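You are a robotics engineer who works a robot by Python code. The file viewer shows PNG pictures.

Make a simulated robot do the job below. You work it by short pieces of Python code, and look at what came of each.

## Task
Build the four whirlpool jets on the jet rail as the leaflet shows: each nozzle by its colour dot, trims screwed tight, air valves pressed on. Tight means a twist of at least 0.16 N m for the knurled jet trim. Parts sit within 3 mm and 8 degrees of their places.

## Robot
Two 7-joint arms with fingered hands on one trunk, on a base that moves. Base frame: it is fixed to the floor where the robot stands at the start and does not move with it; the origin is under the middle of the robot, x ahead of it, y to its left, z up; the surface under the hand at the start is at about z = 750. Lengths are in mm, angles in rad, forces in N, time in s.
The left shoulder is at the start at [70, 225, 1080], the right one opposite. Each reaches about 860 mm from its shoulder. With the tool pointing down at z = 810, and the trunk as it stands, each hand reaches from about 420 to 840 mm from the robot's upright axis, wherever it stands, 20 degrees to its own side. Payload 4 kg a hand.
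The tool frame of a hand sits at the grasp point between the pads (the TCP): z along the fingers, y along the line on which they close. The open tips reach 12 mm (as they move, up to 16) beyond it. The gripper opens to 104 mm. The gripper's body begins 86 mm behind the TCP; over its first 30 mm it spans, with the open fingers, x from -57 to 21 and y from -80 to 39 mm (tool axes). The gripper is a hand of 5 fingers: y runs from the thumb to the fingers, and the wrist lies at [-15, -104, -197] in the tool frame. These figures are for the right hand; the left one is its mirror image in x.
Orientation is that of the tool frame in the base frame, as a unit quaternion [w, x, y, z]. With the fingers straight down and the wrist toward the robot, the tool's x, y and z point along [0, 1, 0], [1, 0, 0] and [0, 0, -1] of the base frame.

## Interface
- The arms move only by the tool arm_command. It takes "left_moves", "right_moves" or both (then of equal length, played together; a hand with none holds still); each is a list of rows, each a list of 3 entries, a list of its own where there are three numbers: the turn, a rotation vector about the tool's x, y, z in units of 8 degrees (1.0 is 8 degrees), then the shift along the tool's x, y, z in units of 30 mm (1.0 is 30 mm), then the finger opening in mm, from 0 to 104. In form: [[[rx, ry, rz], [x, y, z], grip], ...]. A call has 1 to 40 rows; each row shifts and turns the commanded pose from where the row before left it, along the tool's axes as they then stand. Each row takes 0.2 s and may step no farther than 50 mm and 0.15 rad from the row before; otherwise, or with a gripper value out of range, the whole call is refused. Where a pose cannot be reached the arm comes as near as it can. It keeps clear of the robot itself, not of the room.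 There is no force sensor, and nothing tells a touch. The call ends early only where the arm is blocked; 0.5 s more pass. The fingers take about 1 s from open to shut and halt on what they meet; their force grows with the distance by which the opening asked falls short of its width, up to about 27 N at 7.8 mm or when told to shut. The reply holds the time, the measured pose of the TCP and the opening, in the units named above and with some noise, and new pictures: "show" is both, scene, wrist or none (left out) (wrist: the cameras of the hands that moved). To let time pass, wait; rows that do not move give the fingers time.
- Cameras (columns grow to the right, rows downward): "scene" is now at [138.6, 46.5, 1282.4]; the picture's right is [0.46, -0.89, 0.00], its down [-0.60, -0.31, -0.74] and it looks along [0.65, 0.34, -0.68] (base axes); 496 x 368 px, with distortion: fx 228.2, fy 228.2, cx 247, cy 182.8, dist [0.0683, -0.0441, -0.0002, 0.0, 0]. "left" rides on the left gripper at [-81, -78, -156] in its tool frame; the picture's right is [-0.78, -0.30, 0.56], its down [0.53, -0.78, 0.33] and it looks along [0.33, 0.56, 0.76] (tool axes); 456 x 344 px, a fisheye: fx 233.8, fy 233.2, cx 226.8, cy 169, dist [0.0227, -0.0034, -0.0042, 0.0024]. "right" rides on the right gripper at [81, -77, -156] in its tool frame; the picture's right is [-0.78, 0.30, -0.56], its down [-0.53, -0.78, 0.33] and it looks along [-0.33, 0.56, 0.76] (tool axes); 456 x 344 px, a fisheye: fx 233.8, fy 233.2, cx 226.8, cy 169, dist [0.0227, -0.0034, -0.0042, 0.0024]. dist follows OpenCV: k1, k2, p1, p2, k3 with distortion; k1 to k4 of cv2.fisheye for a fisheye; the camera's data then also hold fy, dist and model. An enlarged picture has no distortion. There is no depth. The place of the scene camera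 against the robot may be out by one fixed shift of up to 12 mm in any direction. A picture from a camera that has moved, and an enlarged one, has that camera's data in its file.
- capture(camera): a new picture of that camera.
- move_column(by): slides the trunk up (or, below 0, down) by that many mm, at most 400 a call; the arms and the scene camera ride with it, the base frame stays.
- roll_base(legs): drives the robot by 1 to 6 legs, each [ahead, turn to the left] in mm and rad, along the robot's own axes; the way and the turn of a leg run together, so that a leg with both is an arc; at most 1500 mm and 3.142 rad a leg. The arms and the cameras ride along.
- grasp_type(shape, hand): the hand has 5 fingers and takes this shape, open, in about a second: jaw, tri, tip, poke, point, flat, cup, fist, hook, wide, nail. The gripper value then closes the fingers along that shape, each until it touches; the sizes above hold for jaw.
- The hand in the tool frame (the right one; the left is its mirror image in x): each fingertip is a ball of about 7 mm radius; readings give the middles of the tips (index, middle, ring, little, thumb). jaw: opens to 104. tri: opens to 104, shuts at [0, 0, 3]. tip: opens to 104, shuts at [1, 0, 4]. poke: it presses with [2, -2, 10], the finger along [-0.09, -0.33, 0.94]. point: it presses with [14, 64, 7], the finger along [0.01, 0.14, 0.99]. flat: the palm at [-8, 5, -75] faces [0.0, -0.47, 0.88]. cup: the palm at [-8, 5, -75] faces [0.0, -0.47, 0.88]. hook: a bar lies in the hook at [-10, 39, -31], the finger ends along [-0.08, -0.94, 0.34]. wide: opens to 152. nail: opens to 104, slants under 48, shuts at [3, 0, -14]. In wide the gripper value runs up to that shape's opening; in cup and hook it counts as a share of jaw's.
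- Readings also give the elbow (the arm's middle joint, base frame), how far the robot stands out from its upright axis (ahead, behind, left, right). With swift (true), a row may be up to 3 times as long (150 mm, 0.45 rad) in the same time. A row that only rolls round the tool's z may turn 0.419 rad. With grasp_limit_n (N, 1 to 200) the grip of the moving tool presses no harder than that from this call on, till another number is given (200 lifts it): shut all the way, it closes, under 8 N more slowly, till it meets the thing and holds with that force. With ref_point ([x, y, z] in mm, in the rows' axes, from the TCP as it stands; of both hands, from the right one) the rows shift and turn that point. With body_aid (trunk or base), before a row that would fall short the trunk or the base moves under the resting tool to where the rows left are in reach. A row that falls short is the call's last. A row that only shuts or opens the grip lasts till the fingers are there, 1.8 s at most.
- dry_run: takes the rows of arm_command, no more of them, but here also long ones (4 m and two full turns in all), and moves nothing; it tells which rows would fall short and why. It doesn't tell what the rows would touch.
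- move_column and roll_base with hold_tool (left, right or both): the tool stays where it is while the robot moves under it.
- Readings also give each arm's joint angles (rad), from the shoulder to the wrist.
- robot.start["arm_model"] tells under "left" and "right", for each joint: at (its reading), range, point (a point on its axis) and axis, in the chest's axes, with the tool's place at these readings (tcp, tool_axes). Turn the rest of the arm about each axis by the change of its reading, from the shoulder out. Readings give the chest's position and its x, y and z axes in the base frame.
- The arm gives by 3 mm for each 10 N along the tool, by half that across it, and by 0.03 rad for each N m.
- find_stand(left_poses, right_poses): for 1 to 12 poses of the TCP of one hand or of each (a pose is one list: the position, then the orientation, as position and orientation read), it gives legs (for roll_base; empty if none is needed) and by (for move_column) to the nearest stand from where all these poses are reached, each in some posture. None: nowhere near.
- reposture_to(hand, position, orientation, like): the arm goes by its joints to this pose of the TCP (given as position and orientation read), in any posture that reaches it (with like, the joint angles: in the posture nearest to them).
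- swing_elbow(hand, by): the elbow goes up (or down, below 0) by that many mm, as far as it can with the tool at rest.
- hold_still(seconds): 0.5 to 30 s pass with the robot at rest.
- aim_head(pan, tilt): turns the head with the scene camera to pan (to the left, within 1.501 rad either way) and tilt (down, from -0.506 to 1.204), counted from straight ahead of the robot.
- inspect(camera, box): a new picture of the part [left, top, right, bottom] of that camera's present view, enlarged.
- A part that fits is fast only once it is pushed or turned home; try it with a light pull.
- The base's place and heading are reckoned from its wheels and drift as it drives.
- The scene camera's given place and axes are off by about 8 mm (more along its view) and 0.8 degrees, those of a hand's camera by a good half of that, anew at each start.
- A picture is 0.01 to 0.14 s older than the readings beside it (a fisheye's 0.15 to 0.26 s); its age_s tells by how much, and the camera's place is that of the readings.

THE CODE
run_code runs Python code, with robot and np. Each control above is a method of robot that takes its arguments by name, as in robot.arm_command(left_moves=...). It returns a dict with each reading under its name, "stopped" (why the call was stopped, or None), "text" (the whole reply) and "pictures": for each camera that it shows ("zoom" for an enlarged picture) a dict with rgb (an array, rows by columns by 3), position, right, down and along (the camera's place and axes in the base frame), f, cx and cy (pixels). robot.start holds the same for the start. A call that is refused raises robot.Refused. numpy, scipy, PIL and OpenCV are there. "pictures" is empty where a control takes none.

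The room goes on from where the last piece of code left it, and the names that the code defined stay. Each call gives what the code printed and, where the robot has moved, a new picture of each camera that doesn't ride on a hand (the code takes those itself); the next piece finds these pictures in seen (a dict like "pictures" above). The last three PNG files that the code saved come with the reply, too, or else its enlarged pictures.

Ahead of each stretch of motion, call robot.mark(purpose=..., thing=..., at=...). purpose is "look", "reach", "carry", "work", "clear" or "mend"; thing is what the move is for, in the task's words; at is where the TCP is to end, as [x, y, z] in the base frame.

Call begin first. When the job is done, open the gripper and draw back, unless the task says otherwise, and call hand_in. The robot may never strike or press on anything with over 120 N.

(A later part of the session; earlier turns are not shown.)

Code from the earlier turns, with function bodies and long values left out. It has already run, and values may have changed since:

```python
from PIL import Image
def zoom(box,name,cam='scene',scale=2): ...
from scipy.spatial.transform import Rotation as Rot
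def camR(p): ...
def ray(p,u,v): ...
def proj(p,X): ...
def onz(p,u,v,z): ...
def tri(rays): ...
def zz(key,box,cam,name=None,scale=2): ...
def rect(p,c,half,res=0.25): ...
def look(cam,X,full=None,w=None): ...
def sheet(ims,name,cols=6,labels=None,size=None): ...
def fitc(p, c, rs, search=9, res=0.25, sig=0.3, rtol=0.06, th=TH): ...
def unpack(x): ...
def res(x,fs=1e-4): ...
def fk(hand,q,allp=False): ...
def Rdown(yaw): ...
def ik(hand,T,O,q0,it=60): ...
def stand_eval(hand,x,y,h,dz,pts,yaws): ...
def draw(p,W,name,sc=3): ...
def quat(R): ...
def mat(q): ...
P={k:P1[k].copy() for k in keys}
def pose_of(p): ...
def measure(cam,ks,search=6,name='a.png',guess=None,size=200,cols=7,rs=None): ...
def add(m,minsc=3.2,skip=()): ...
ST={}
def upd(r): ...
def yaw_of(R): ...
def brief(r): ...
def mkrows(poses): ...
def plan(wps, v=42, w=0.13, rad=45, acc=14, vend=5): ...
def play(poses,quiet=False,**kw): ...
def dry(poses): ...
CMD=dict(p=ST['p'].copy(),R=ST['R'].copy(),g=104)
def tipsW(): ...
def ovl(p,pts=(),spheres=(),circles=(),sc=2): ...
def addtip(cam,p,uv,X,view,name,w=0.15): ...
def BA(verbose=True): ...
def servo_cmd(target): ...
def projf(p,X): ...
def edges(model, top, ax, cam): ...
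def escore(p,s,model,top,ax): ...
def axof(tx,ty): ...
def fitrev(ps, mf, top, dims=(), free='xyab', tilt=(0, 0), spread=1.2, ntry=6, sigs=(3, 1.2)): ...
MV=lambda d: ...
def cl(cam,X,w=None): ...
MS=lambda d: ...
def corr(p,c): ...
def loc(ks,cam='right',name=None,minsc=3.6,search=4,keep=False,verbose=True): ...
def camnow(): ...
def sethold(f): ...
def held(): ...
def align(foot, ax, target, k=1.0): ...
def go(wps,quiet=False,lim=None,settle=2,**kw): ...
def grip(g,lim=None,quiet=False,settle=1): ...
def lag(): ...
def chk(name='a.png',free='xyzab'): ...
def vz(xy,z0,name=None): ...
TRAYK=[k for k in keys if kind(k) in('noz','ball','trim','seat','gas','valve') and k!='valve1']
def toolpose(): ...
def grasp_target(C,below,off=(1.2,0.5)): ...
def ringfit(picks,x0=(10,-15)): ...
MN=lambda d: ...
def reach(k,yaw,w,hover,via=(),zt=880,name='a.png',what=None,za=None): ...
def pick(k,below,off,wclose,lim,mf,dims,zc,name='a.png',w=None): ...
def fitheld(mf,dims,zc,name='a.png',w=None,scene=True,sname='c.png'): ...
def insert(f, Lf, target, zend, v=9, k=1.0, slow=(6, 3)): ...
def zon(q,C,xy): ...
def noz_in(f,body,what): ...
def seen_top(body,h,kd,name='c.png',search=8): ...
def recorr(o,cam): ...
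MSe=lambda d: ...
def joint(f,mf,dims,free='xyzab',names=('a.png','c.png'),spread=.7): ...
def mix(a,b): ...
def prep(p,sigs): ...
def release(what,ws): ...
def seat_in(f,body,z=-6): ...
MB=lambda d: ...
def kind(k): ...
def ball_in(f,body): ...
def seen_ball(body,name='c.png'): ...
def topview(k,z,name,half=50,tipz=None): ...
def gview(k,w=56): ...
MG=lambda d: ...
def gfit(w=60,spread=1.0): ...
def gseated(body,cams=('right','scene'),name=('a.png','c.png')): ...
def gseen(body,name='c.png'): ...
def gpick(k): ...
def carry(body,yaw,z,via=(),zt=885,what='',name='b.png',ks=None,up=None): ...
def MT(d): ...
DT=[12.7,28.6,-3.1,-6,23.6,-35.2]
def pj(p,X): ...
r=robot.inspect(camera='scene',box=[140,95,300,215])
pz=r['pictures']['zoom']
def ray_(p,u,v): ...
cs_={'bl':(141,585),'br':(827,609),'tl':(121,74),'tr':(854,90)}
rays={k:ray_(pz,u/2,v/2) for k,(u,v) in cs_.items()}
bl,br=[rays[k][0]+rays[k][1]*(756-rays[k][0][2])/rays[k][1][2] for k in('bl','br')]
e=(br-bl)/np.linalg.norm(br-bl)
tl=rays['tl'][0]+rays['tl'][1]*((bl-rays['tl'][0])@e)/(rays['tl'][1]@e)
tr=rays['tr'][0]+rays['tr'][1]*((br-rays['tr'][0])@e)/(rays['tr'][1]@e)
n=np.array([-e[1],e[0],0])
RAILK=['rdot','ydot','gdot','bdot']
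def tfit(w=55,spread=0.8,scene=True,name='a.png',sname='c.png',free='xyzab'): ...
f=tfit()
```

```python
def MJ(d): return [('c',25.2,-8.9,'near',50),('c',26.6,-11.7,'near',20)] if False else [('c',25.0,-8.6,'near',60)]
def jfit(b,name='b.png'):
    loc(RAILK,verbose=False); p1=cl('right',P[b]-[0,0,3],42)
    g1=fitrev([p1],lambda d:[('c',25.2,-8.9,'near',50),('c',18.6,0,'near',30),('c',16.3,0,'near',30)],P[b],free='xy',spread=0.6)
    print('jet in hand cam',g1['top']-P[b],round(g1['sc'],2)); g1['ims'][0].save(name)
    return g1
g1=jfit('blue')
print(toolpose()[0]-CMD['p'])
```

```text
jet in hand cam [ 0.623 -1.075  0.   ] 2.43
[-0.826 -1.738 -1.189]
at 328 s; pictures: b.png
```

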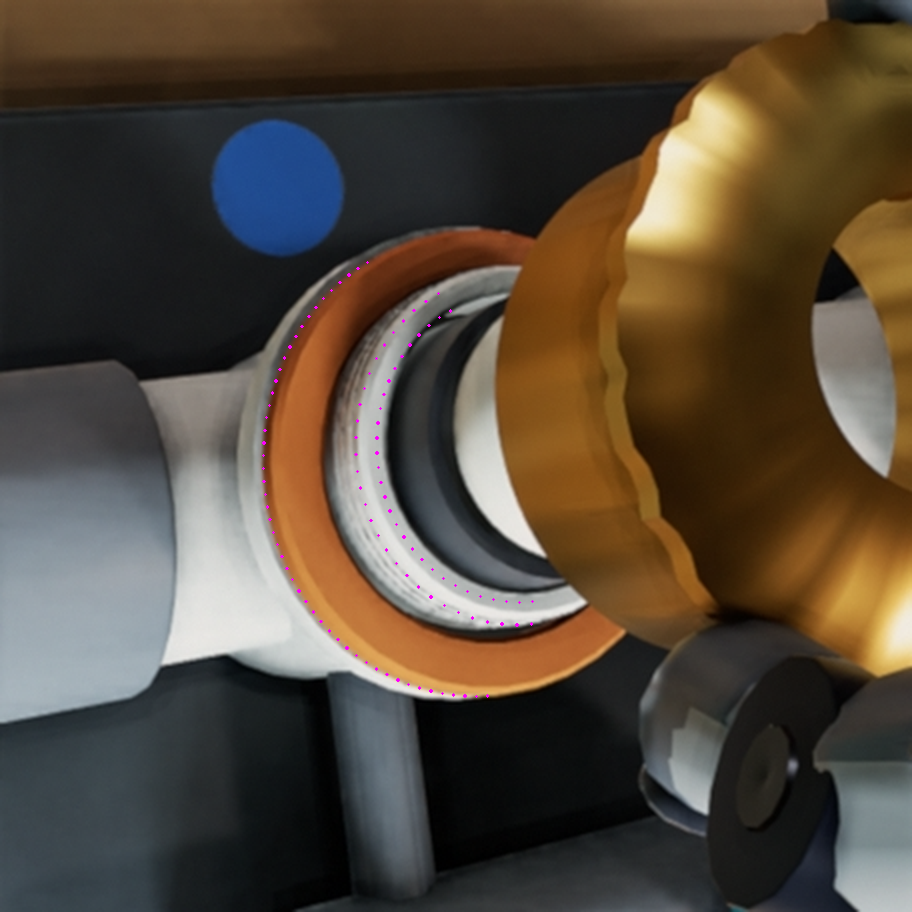

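```python
insert(f,35.2,P['blue'],P['blue'][2]+2.5,k=1.0,slow=(4,3))
f=tfit(); print(P['blue'])
```

```text
move [ -2.607  -0.87  -37.176]
t=329.6 stop=None p=[589.8 492.6 856. ] err=[ 0.5 -3.5 -2.8] rerr=[ 0.08 -0.09  0.12] yaw=160.1 w=48.2 elb=[504.8, 217.9, 1034.3] q=[0.805, 1.019, -0.66, 1.297, 1.754, -1.756, -1.698] chestz=1152.7
shift [-1.962  2.195  4.026] top [590.525 497.21  903.521] foot [590.878 495.482 868.365] tilt [-0.575  2.813] 0.83
[589.726 494.133 824.635]
at 330 s; pictures: scene, a.png, c.png
```

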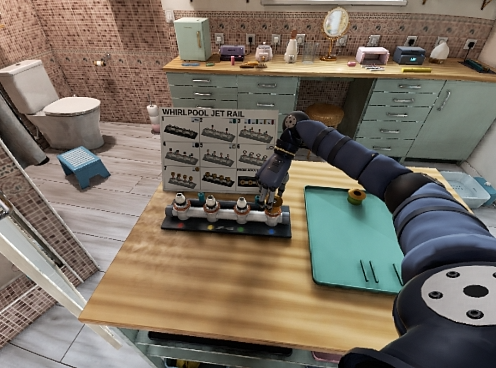

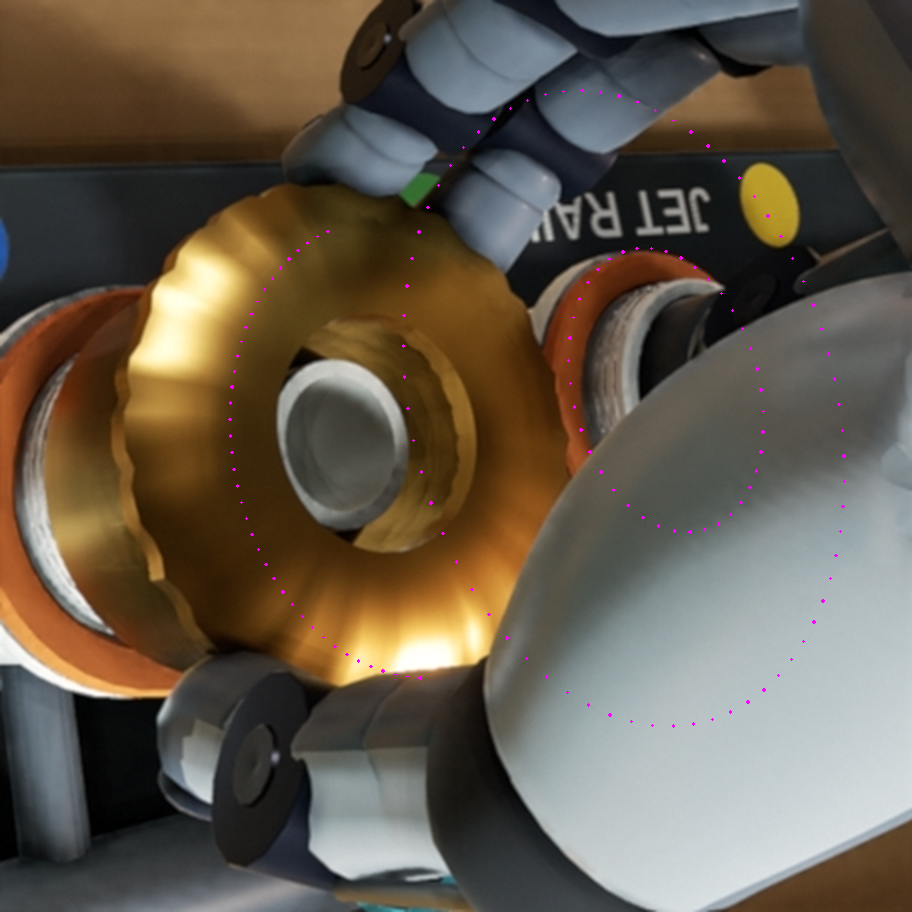

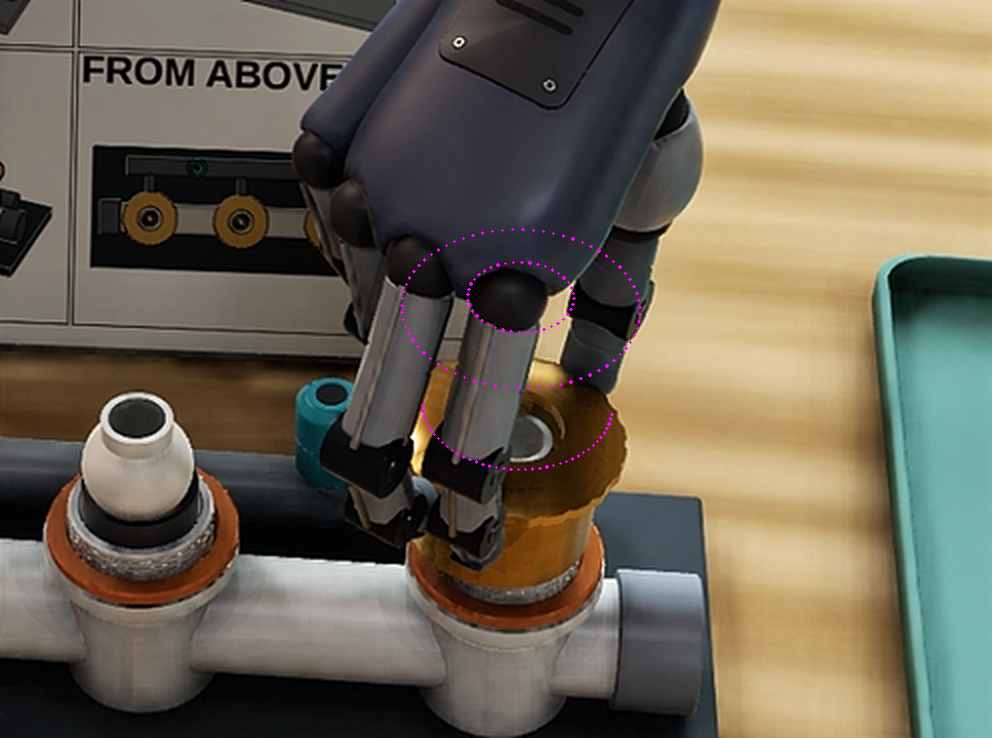

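```python
def tfit(w=52,spread=0.8,scene=True,name='a.png',sname='c.png',free='xyzab',top=None,ax=None):
    loc(RAILK,verbose=False)
    if top is None: top,ax=held()[:2]
    if ax is None: ax=np.array([0,0,1.])
    p1=cl('right',top-[0,0,20],w); ps=[p1]
    if scene:
        loc(RAILK,cam='scene',verbose=False); p2=cl('scene',top-[0,0,25],42); ps.append(p2)
    f=fitrev(ps,MT,top,dims=DT,free=free,tilt=(ax[0],ax[1]),spread=spread)
    f['foot']=f['top']+f['ax']*DT[5]
    print('shift',f['top']-top,'top',f['top'],'foot',f['foot'],'tilt',f['tilt'],round(f['sc'],2))
    f['ims'][0].save(name)
    if scene:
        uv=pj(p2,f['top']-[0,0,22])[0]*2
        f['ims'][1].crop((int(uv[0]-170),int(uv[1]-170),int(uv[0]+170),int(uv[1]+170))).resize((800,800),Image.LANCZOS).save(sname)
    loc(RAILK,verbose=False)
    return f
f=tfit(); print(P['blue'],ST['tips'][[0,1,4]].round(1).tolist())
```

```text
shift [ 0.089  0.221 -0.254] top [589.088 495.318 862.011] foot [589.331 497.212 826.862] tilt [-0.396 -3.083] 1.77
[589.726 494.133 824.635] [[7.9, 29.3, 4.0], [-8.7, 31.0, 3.9], [-0.7, -34.6, 3.1]]
at 330 s; pictures: a.png, c.png
```

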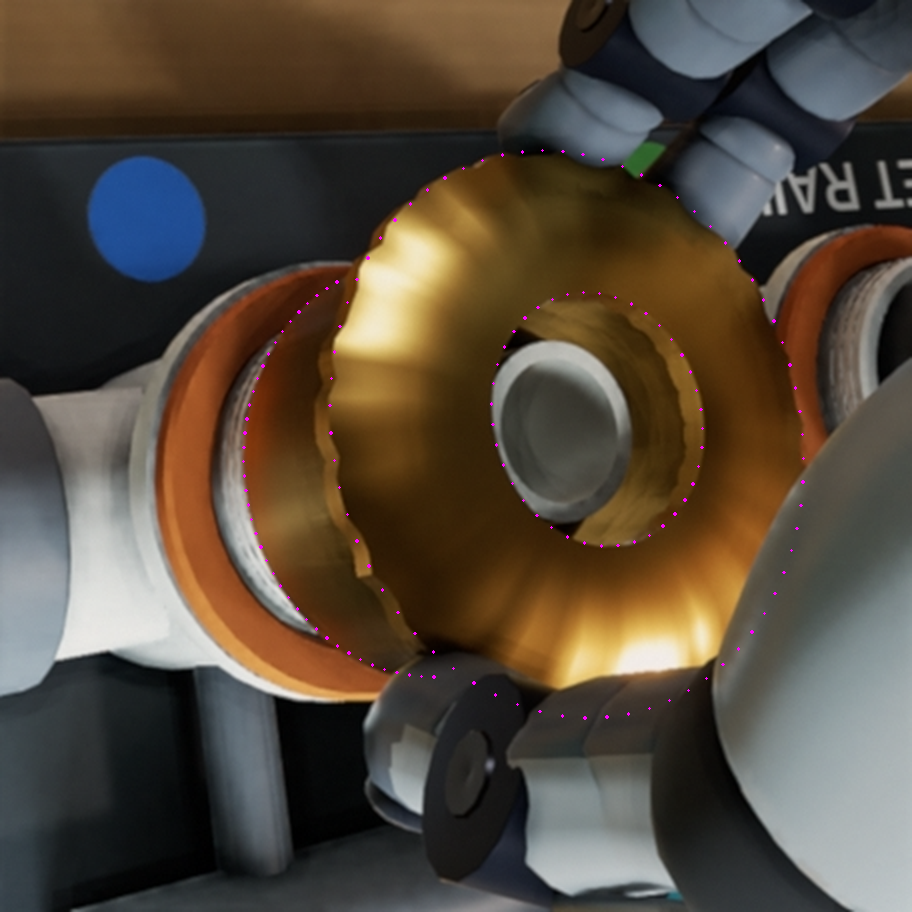

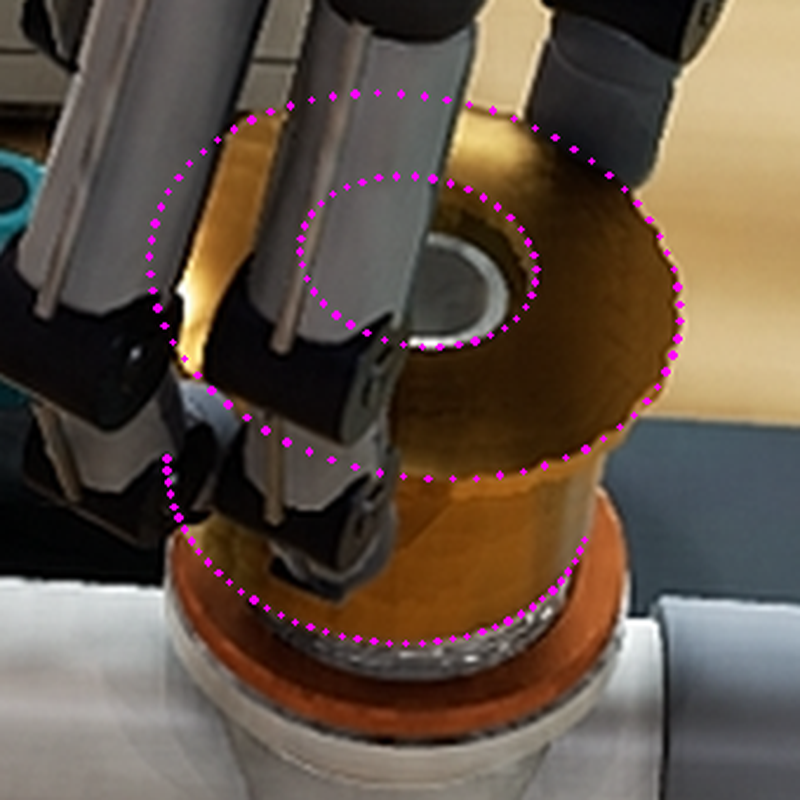

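```python
insert(f,35.2,P['blue'],P['blue'][2]-1.0,k=1.0,slow=(2,2))
f=tfit(); print(P['blue'],ST['tips'][[0,1,4]].round(1).tolist())
```

```text
move [ 0.615 -1.358 -3.212]
t=330.7 stop=None p=[589.2 492.3 853.1] err=[-0.7 -2.4 -2.5] rerr=[ 0.11 -0.11  0.05] yaw=160.2 w=48.1 elb=[500.7, 229.2, 1036.5] q=[0.831, 0.993, -0.684, 1.262, 1.728, -1.794, -1.681] chestz=1152.7
shift [-0.396 -0.042 -0.198] top [589.606 493.776 857.919] foot [589.435 493.427 822.721] tilt [0.279 0.567] 1.74
[589.726 494.133 824.635] [[7.9, 29.3, 4.0], [-8.7, 31.0, 3.9], [-0.7, -34.6, 3.1]]
at 331 s; pictures: scene, a.png, c.png
```

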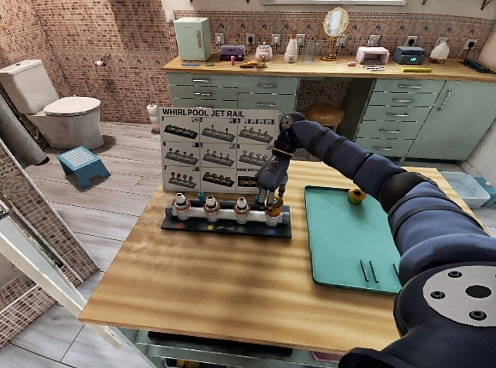

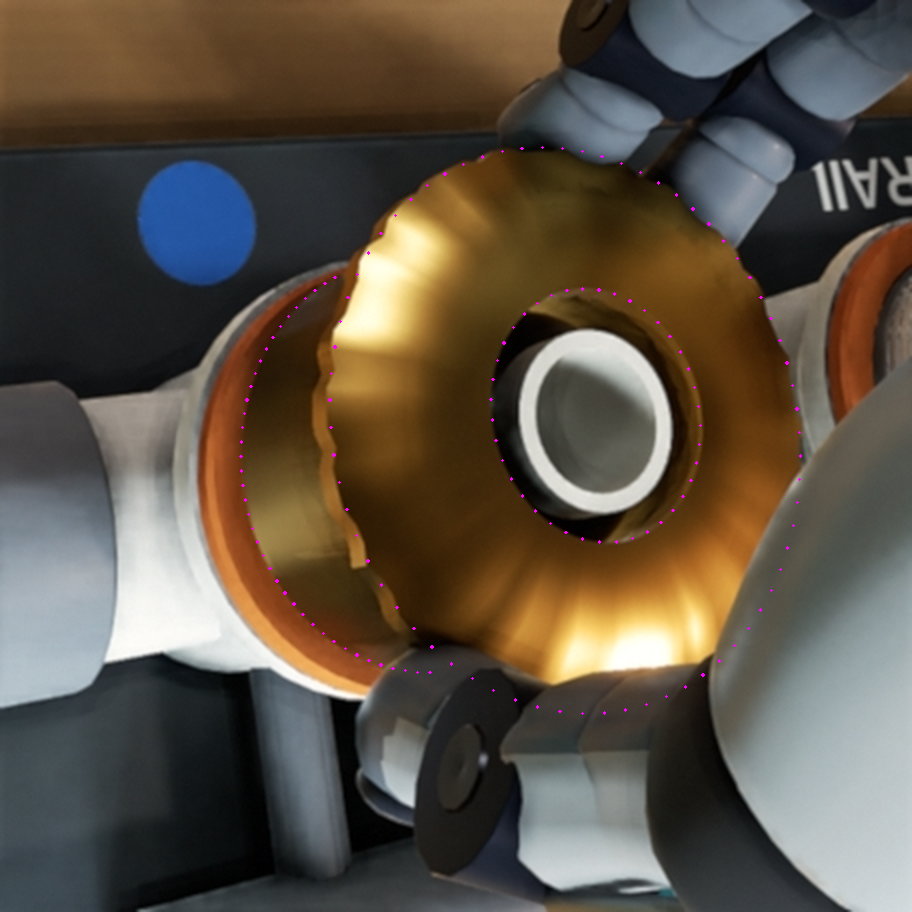

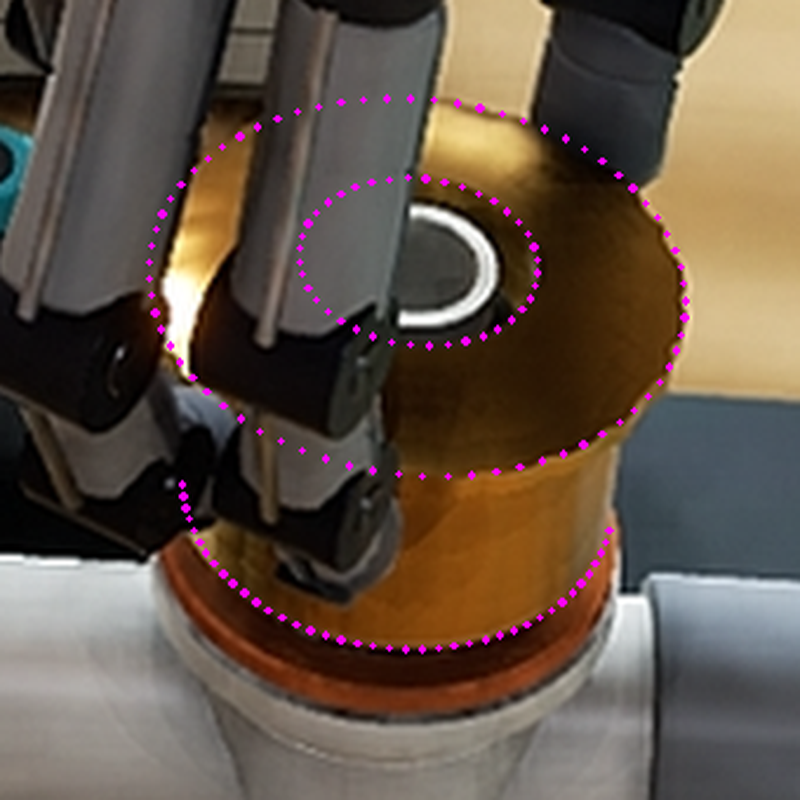

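```python
sethold(f)
p=CMD['p'].copy(); R=CMD['R'].copy()
play([(p+[0.1,0.3,-1.2],R,0),(p+[0.2,0.5,-2.6],R,0),(p+[0.2,0.5,-2.6],R,0),(p+[0.2,0.5,-2.6],R,0)])
f=tfit(); print(P['blue'],ST['tips'][[0,1,4]].round(1).tolist(),toolpose()[0]-CMD['p'])
```

```text
t=331.6 stop=None p=[590.2 491.8 850.9] err=[ 0.1 -3.4 -2.1] rerr=[ 0.08 -0.27  0.15] yaw=160.3 w=47.8 elb=[500.7, 229.2, 1036.5] q=[0.831, 0.991, -0.686, 1.258, 1.723, -1.791, -1.682] chestz=1152.7
shift [-0.314 -0.449  2.17 ] top [589.192 493.367 858.535] foot [589.345 493.181 823.336] tilt [-0.249  0.302] 1.71
[589.726 494.133 824.635] [[7.9, 29.3, 4.0], [-9.2, 29.6, 3.1], [0.8, -33.0, 3.5]] [-1.518 -1.587 -0.917]
at 332 s; pictures: scene, a.png, c.png
```

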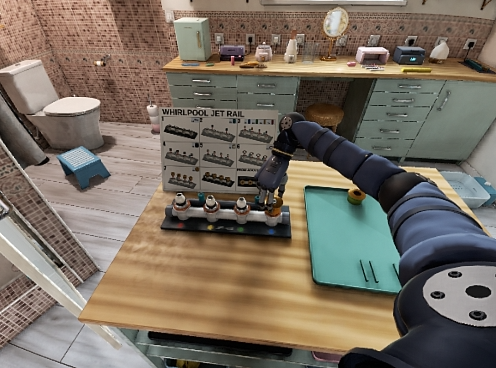

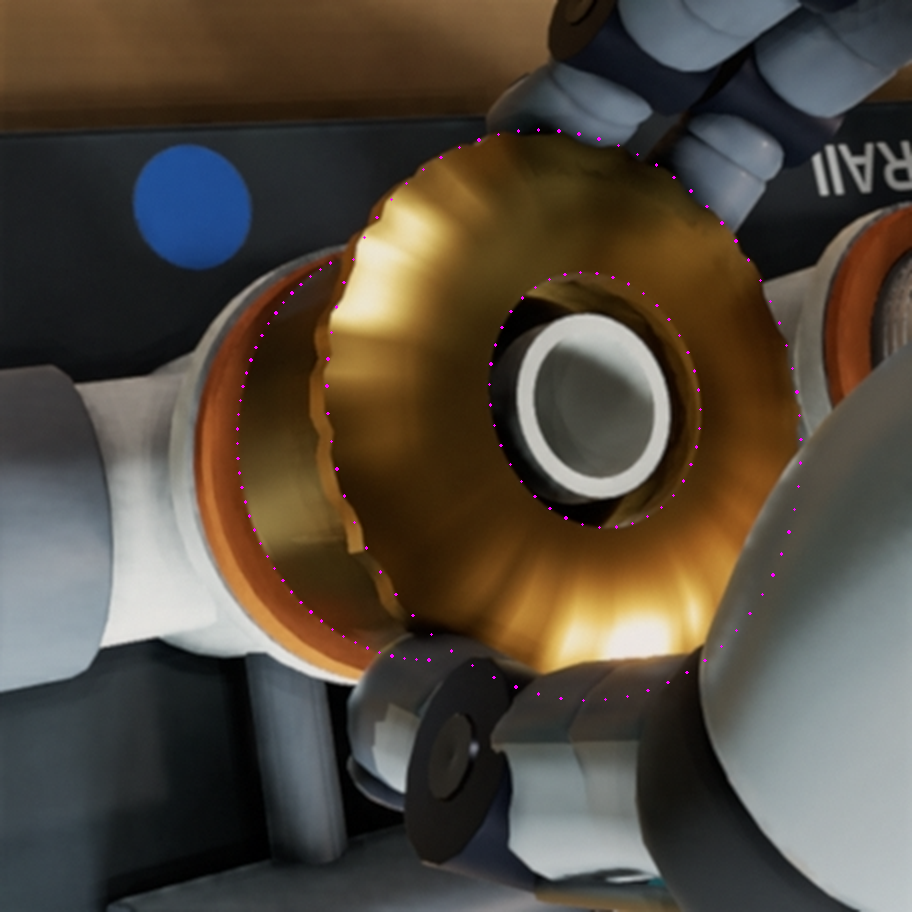

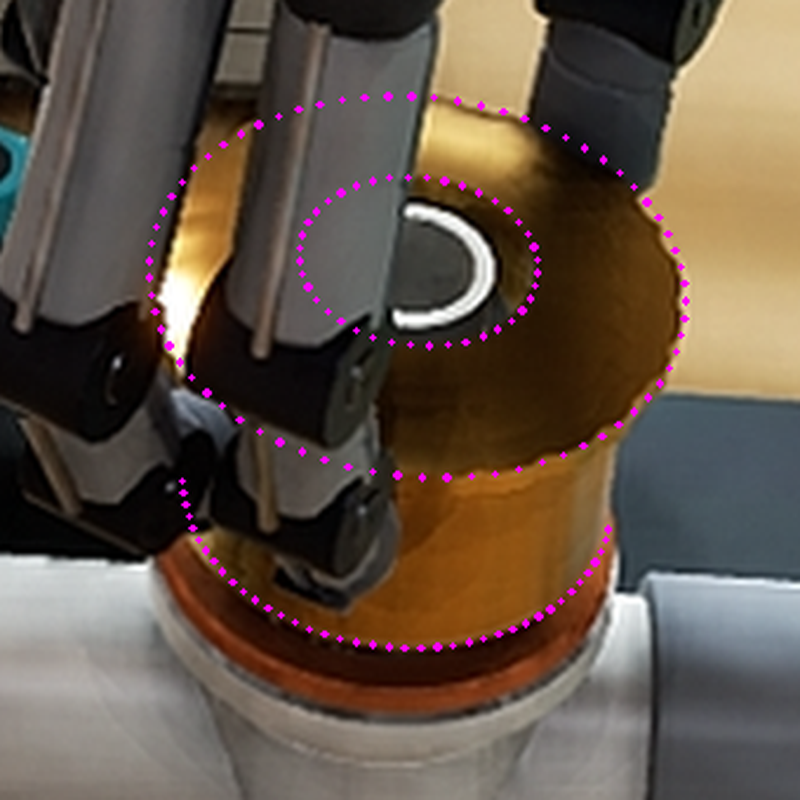

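```python
def turn_poses(A,deg,dz=0,drift=(0,0),w=0.14,g=0,settle=2,ease=True):
    p0=CMD['p'].copy(); R0=CMD['R'].copy(); a=np.radians(abs(deg))
    steps=[]
    n=int(np.ceil((a-(w if ease else 0))/w))
    st=([0.5]+[1.]*n+[0.5]) if ease else [1.]*n
    s=np.cumsum(st)/np.sum(st)
    A3=np.r_[A[:2],0]; out=[]
    for u in s:
        Q=Rot.from_rotvec([0,0,np.radians(deg)*u]).as_matrix()
        out.append((A3+Q@(p0-A3)+np.r_[np.array(drift)*u,dz*u],Q@R0,g))
    return out+[out[-1]]*settle
robot.mark(purpose='work',thing='jet trim',at=[590,494,849])
A=np.array([590.5,494.9])
ps=turn_poses(A,-115,dz=-1.0,drift=(0.3,1.1))
print(dry(ps)[:100])
play(ps)
f=tfit(top=np.r_[P['blue'][:2],857.5]); print(P['blue'],ST['tips'][[0,1,4]].round(1).tolist(),toolpose()[0]-CMD['p'])
```

```text
every row is in reach
right fingertips at the last pose, as now bent (base frame): [[605.0, 522.0, 8
t=335.3 stop=None p=[589.2 494.4 850.6] err=[-2.  -1.8 -1.4] rerr=[ 0.34  0.11 -0.  ] yaw=45.1 w=45.8 elb=[482.9, 108.4, 1089.3] q=[0.361, 1.382, -0.571, 1.984, 0.934, -0.984, 0.817] chestz=1153.4
shift [-0.976  0.101  0.524] top [588.75  494.234 858.024] foot [588.529 494.191 822.825] tilt [0.359 0.07 ] 1.87
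[589.726 494.133 824.635] [[7.4, 30.0, 3.6], [-9.7, 29.1, 4.6], [0.0, -33.1, 3.0]] [-2.31  -1.33  -0.952]
at 335 s; pictures: scene, a.png, c.png
```

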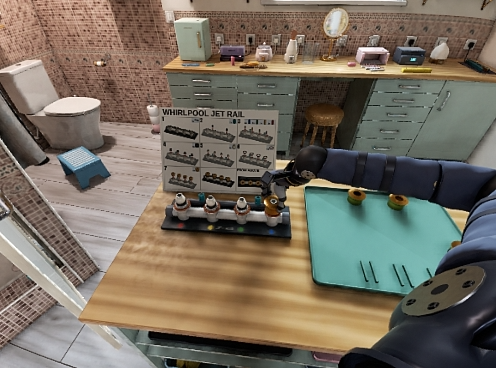

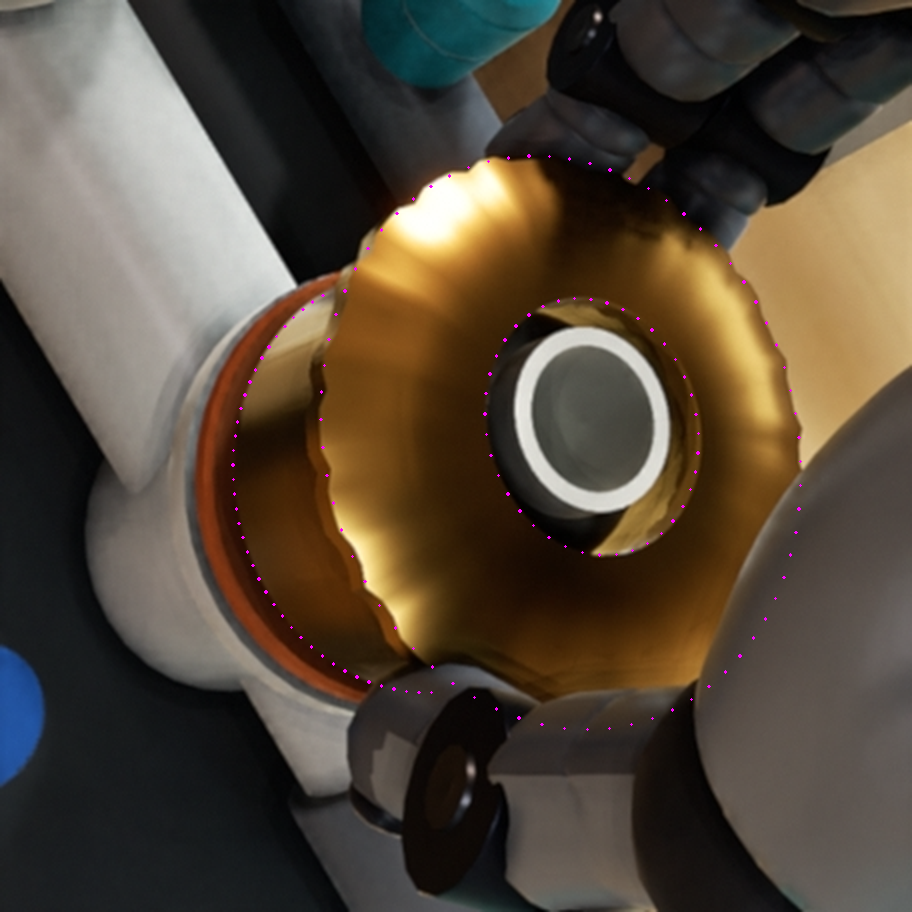

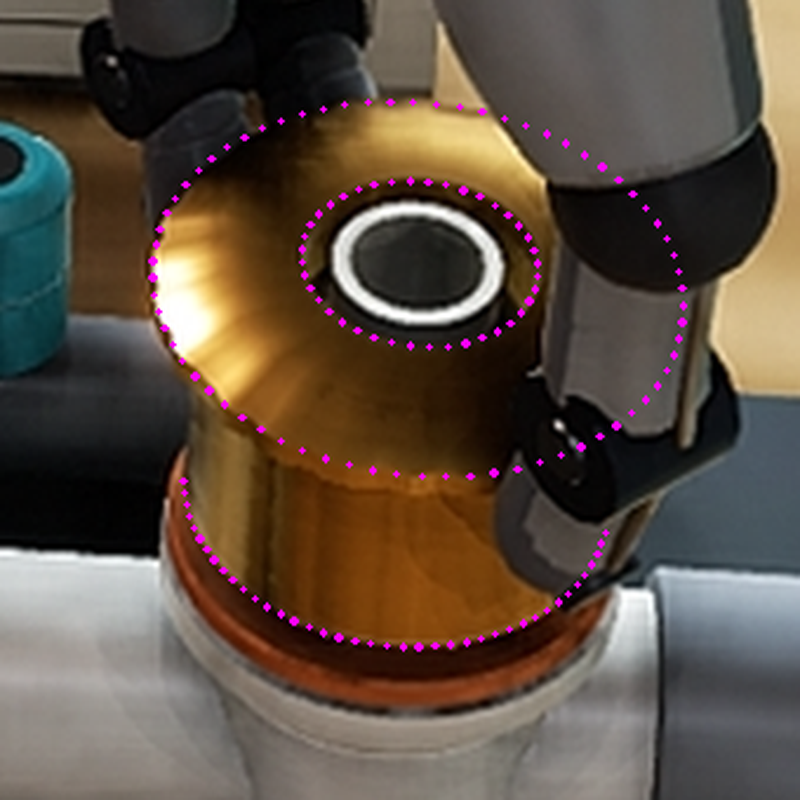

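```python
def MR(d): return [('c',7.4,0,'all',40),('c',9.3,0,'all',40)]
HL=[]
def hfit(b,z0=None,name='a.png',sname='c.png',tag=''):
    top=np.r_[P[b][:2],z0 if z0 else (HL[-1][1] if HL and HL[-1][0]==b else 858)]
    loc(RAILK,verbose=False); p1=cl('right',top-[0,0,14],44)
    loc(RAILK,cam='scene',verbose=False); p2=cl('scene',top-[0,0,25],42)
    f=fitrev([p1,p2],MT,top,dims=DT,free='xyzab',spread=0.8)
    g=fitrev([p1,p2],MR,P['pb_'+b],free='xyz',spread=0.7)
    d=f['top']-g['top']
    print(tag,'trim top',f['top'].round(2),'tilt',f['tilt'].round(1),'sc',round(f['sc'],2),'| ball',g['top'].round(2),round(g['sc'],2),'| trim-ball',d.round(2))
    f['ims'][0].save(name)
    uv=pj(p2,f['top']-[0,0,22])[0]*2
    Image.fromarray(p2['rgb']).resize((992,738),Image.LANCZOS).crop((int(uv[0]-170),int(uv[1]-170),int(uv[0]+170),int(uv[1]+170))).resize((800,800),Image.LANCZOS).save(sname)
    loc(RAILK,verbose=False)
    tp,tR=toolpose()
    print('   in tool',(tR.T@(f['top']-tp)).round(2),'tool-CMD',(tp-CMD['p']).round(2),'tips',ST['tips'][[0,1,4]].round(1).tolist())
    HL.append((b,f['top'][2],d[2],yaw_of(CMD['R']))); f['p1']=p1; f['p2']=p2; f['d']=d
    return f
f=hfit('blue')
A=np.array([590.9,495.7])
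ps=turn_poses(A,-120,dz=-2.0,drift=(0.6,-0.4))
t=dry(ps); print(t[:300])
if t.startswith('every'):
    play(ps); f=hfit('blue')
```

```text
trim top [588.64 494.21 858.37] tilt [ 0.3 -0.1] sc 1.84 | ball [589.78 494.73 856.79] 4.59 | trim-ball [-1.14 -0.53  1.58]
   in tool [-0.   -1.05 -7.27] tool-CMD [-2.31 -1.34 -0.95] tips [[7.4, 30.0, 3.6], [-9.7, 29.1, 4.6], [0.0, -33.1, 3.0]]
every row is in reach
right fingertips at the last pose, as now bent (base frame): [[607.0, 466.0, 843.0], [591.0, 462.0, 843.0], [565.0, 486.0, 913.0], [553.0, 484.0, 917.0], [583.0, 524.0, 847.0]]
t=339.0 stop=None p=[592.5 494.9 850.1] err=[0.7 0.2 0.1] rerr=[ 0.16 -0.36  0.34] yaw=-74.5 w=44.9 elb=[523.8, 272.8, 1093.7] q=[1.283, 0.96, -1.461, 1.592, 1.201, -2.007, 2.852] chestz=1148.5
 trim top [591.12 494.07 855.11] tilt [ 0.8 -0.7] sc 1.73 | ball [591.54 494.6  855.25] 2.84 | trim-ball [-0.42 -0.53 -0.13]
   in tool [-0.86 -0.47 -6.93] tool-CMD [ 0.44 -0.46 -1.81] tips [[9.2, 29.2, 4.4], [-9.7, 29.1, 4.6], [-0.2, -31.9, 3.2]]
at 339 s; pictures: scene, a.png, c.png
```

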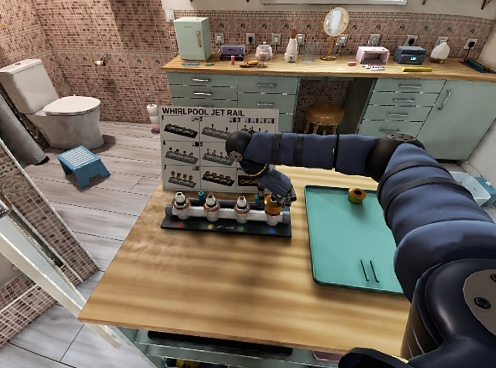

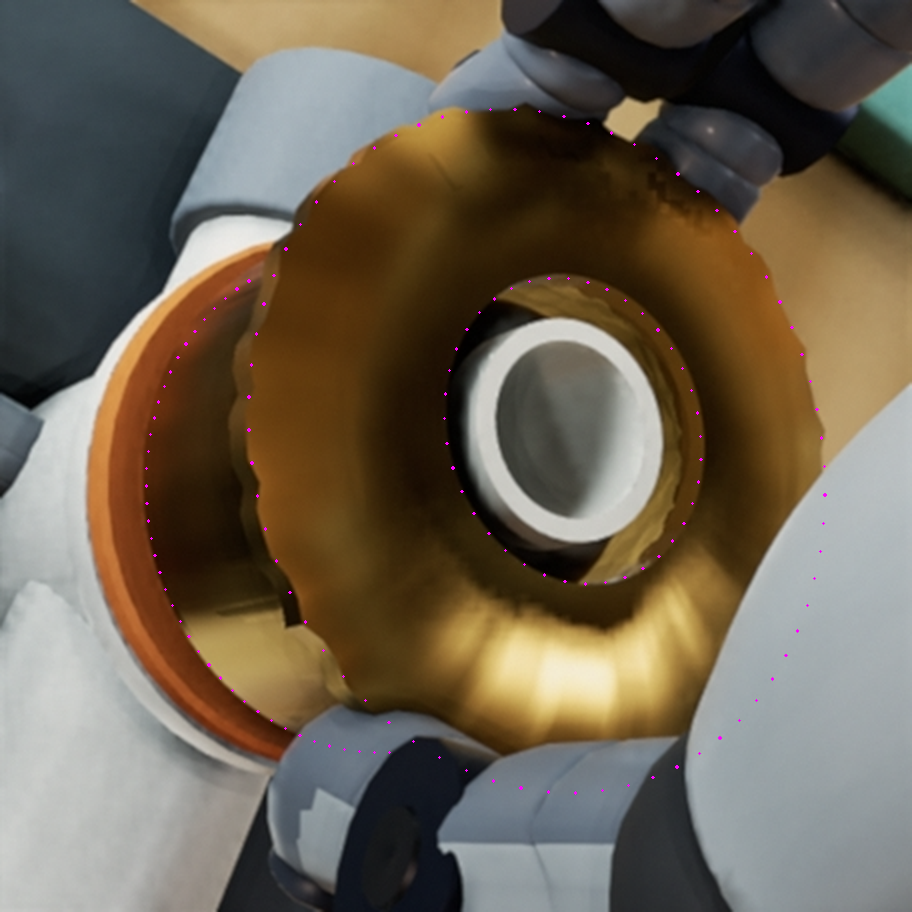

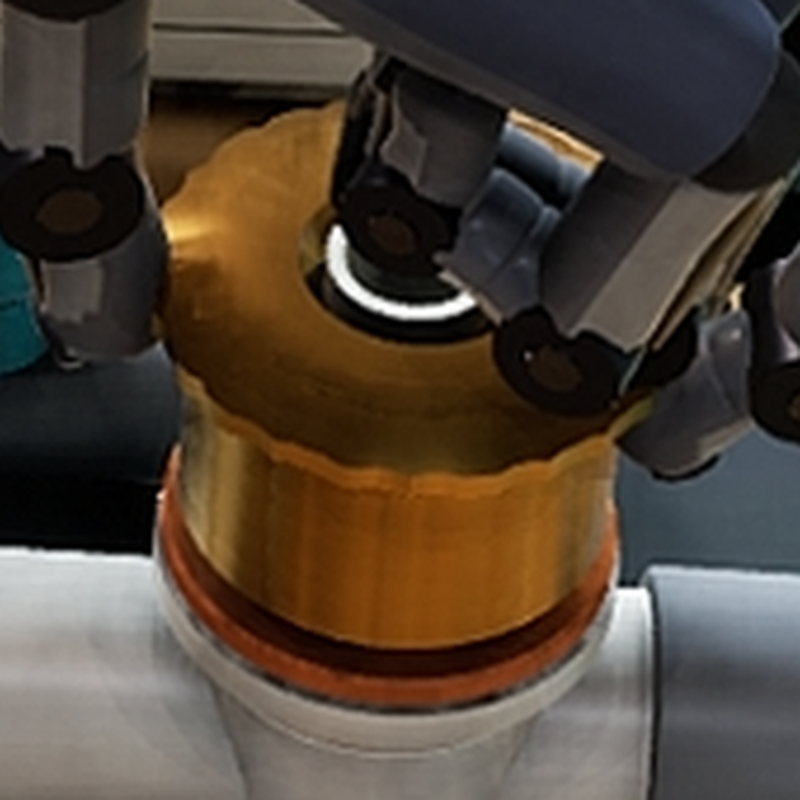

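```python
def rewind(A,yaw,z,gopen=80,w=0.30):
    # open, straighten, then pure roll back
    R0=Rdown(yaw_of(CMD['R'])); pe=np.r_[A[:2],z]+Rdown(yaw)@np.array([0,0.8,0])
    ps=[(CMD['p'].copy(),CMD['R'].copy(),gopen),(pe,R0,gopen)]
    y0=yaw_of(CMD['R']); 
    if y0>yaw: y0-=360
    a=np.radians(yaw-y0); n=int(np.ceil(a/w-1)); st=[0.5]+[1.]*n+[0.5]; s=np.cumsum(st)/np.sum(st)
    ps+=[(pe,Rdown(y0+(yaw-y0)*u),gopen) for u in s]
    ps+=[(pe,Rdown(yaw),gopen-8)]
    return ps
A160=np.array([590.6,495.2])
ps=rewind(A160,158,850.2)
t=dry(ps); print(t[:200],len(ps))
play(ps)
grip(0,10)
f=hfit('blue')
```

```text
every row is in reach
right fingertips at the last pose, as now bent (base frame): [[559.0, 496.0, 845.0], [566.0, 512.0, 845.0], [603.0, 515.0, 914.0], [609.0, 525.0, 919.0], [619.0, 481.0, 846.0]] 18
t=344.9 stop=None p=[589.6 492.5 848.7] err=[-0.3 -3.  -1.5] rerr=[ 0.    0.   -0.17] yaw=157.8 w=74.5 elb=[525.2, 219.9, 1129.3] q=[1.47, 1.134, -1.758, 1.248, 2.265, -1.431, -1.848] chestz=1149.6
t=348.1 stop=None p=[589.8 493.2 848.6] err=[-0.1 -2.3 -1.6] rerr=[-0.06  0.09 -0.17] yaw=157.8 w=45.1 elb=[525.2, 219.9, 1129.3] q=[1.468, 1.133, -1.758, 1.248, 2.264, -1.431, -1.848] chestz=1149.6
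 trim top [589.49 493.65 856.68] tilt [1.8 1.4] sc 1.56 | ball [589.85 494.4  856.71] 3.16 | trim-ball [-0.37 -0.75 -0.03]
   in tool [-0.32 -1.37 -8.72] tool-CMD [-1.76 -1.61 -2.24] tips [[8.9, 28.0, 4.3], [-9.4, 28.2, 4.0], [0.5, -32.7, 3.5]]
at 348 s; pictures: scene, a.png, c.png
```

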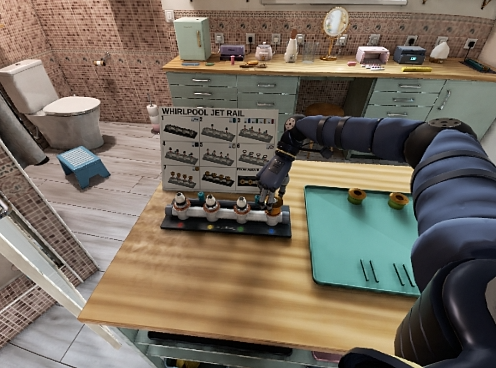

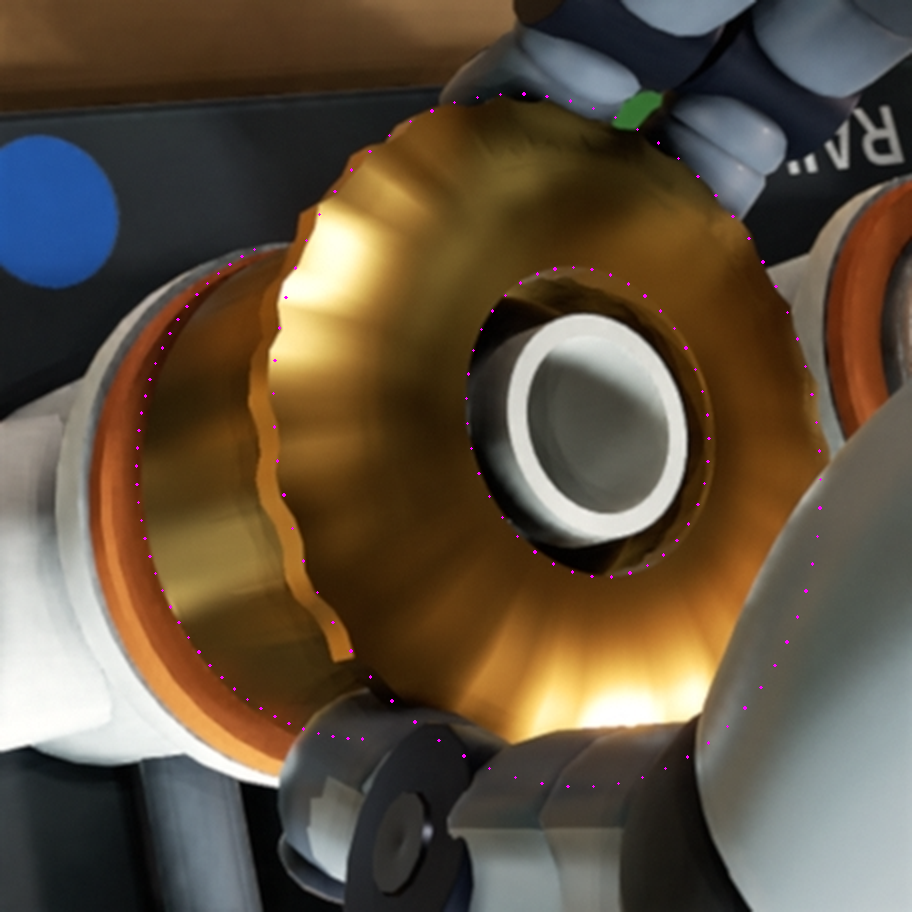

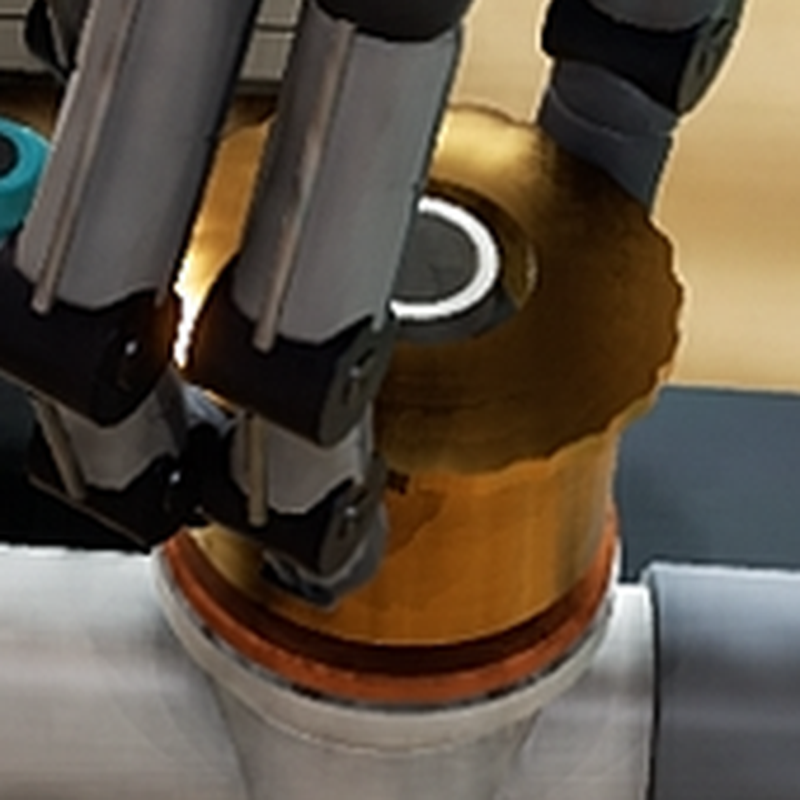

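```python
A=np.array([590.9,495.3])
ps=turn_poses(A,-222,dz=-1.8,drift=(0.3,-0.3))
t=dry(ps); print(t[:300],len(ps))
if t.startswith('every'):
    play(ps); f=hfit('blue')
    loc(RAILK,cam='scene'); loc(TRAYK,cam='scene')
```

```text
every row is in reach
right fingertips at the last pose, as now bent (base frame): [[612.0, 470.0, 842.0], [596.0, 462.0, 842.0], [566.0, 486.0, 911.0], [556.0, 482.0, 916.0], [578.0, 520.0, 843.0]] 31
t=354.5 stop=None p=[593.  492.7 845.5] err=[ 1.2 -1.5 -2.9] rerr=[-0.06 -0.25 -0.12] yaw=-64.1 w=43.6 elb=[525.3, 277.0, 1115.3] q=[1.403, 0.953, -1.662, 1.621, 1.199, -1.944, 2.723] chestz=1150.3
 trim top [591.39 493.95 853.92] tilt [ 0.4 -0.8] sc 1.78 | ball [591.77 494.45 855.28] 3.08 | trim-ball [-0.38 -0.5  -1.35]
   in tool [-0.52 -1.61 -8.4 ] tool-CMD [ 0.78 -1.43 -2.86] tips [[9.5, 26.8, 3.6], [-9.6, 26.4, 4.2], [0.5, -32.7, 3.5]]
loc scene [-0.01 -0.04 -0.03] [ 0.8 -0.8 -0.8] {'rdot': 0.05, 'ydot': 0.07, 'gdot': 0.03, 'bdot': 0.03}
loc scene [-0.02 -0.04  0.01] [ 1.  -0.8 -0.4] {'trim2': 0.0}
at 354 s; pictures: scene, a.png, c.png
```

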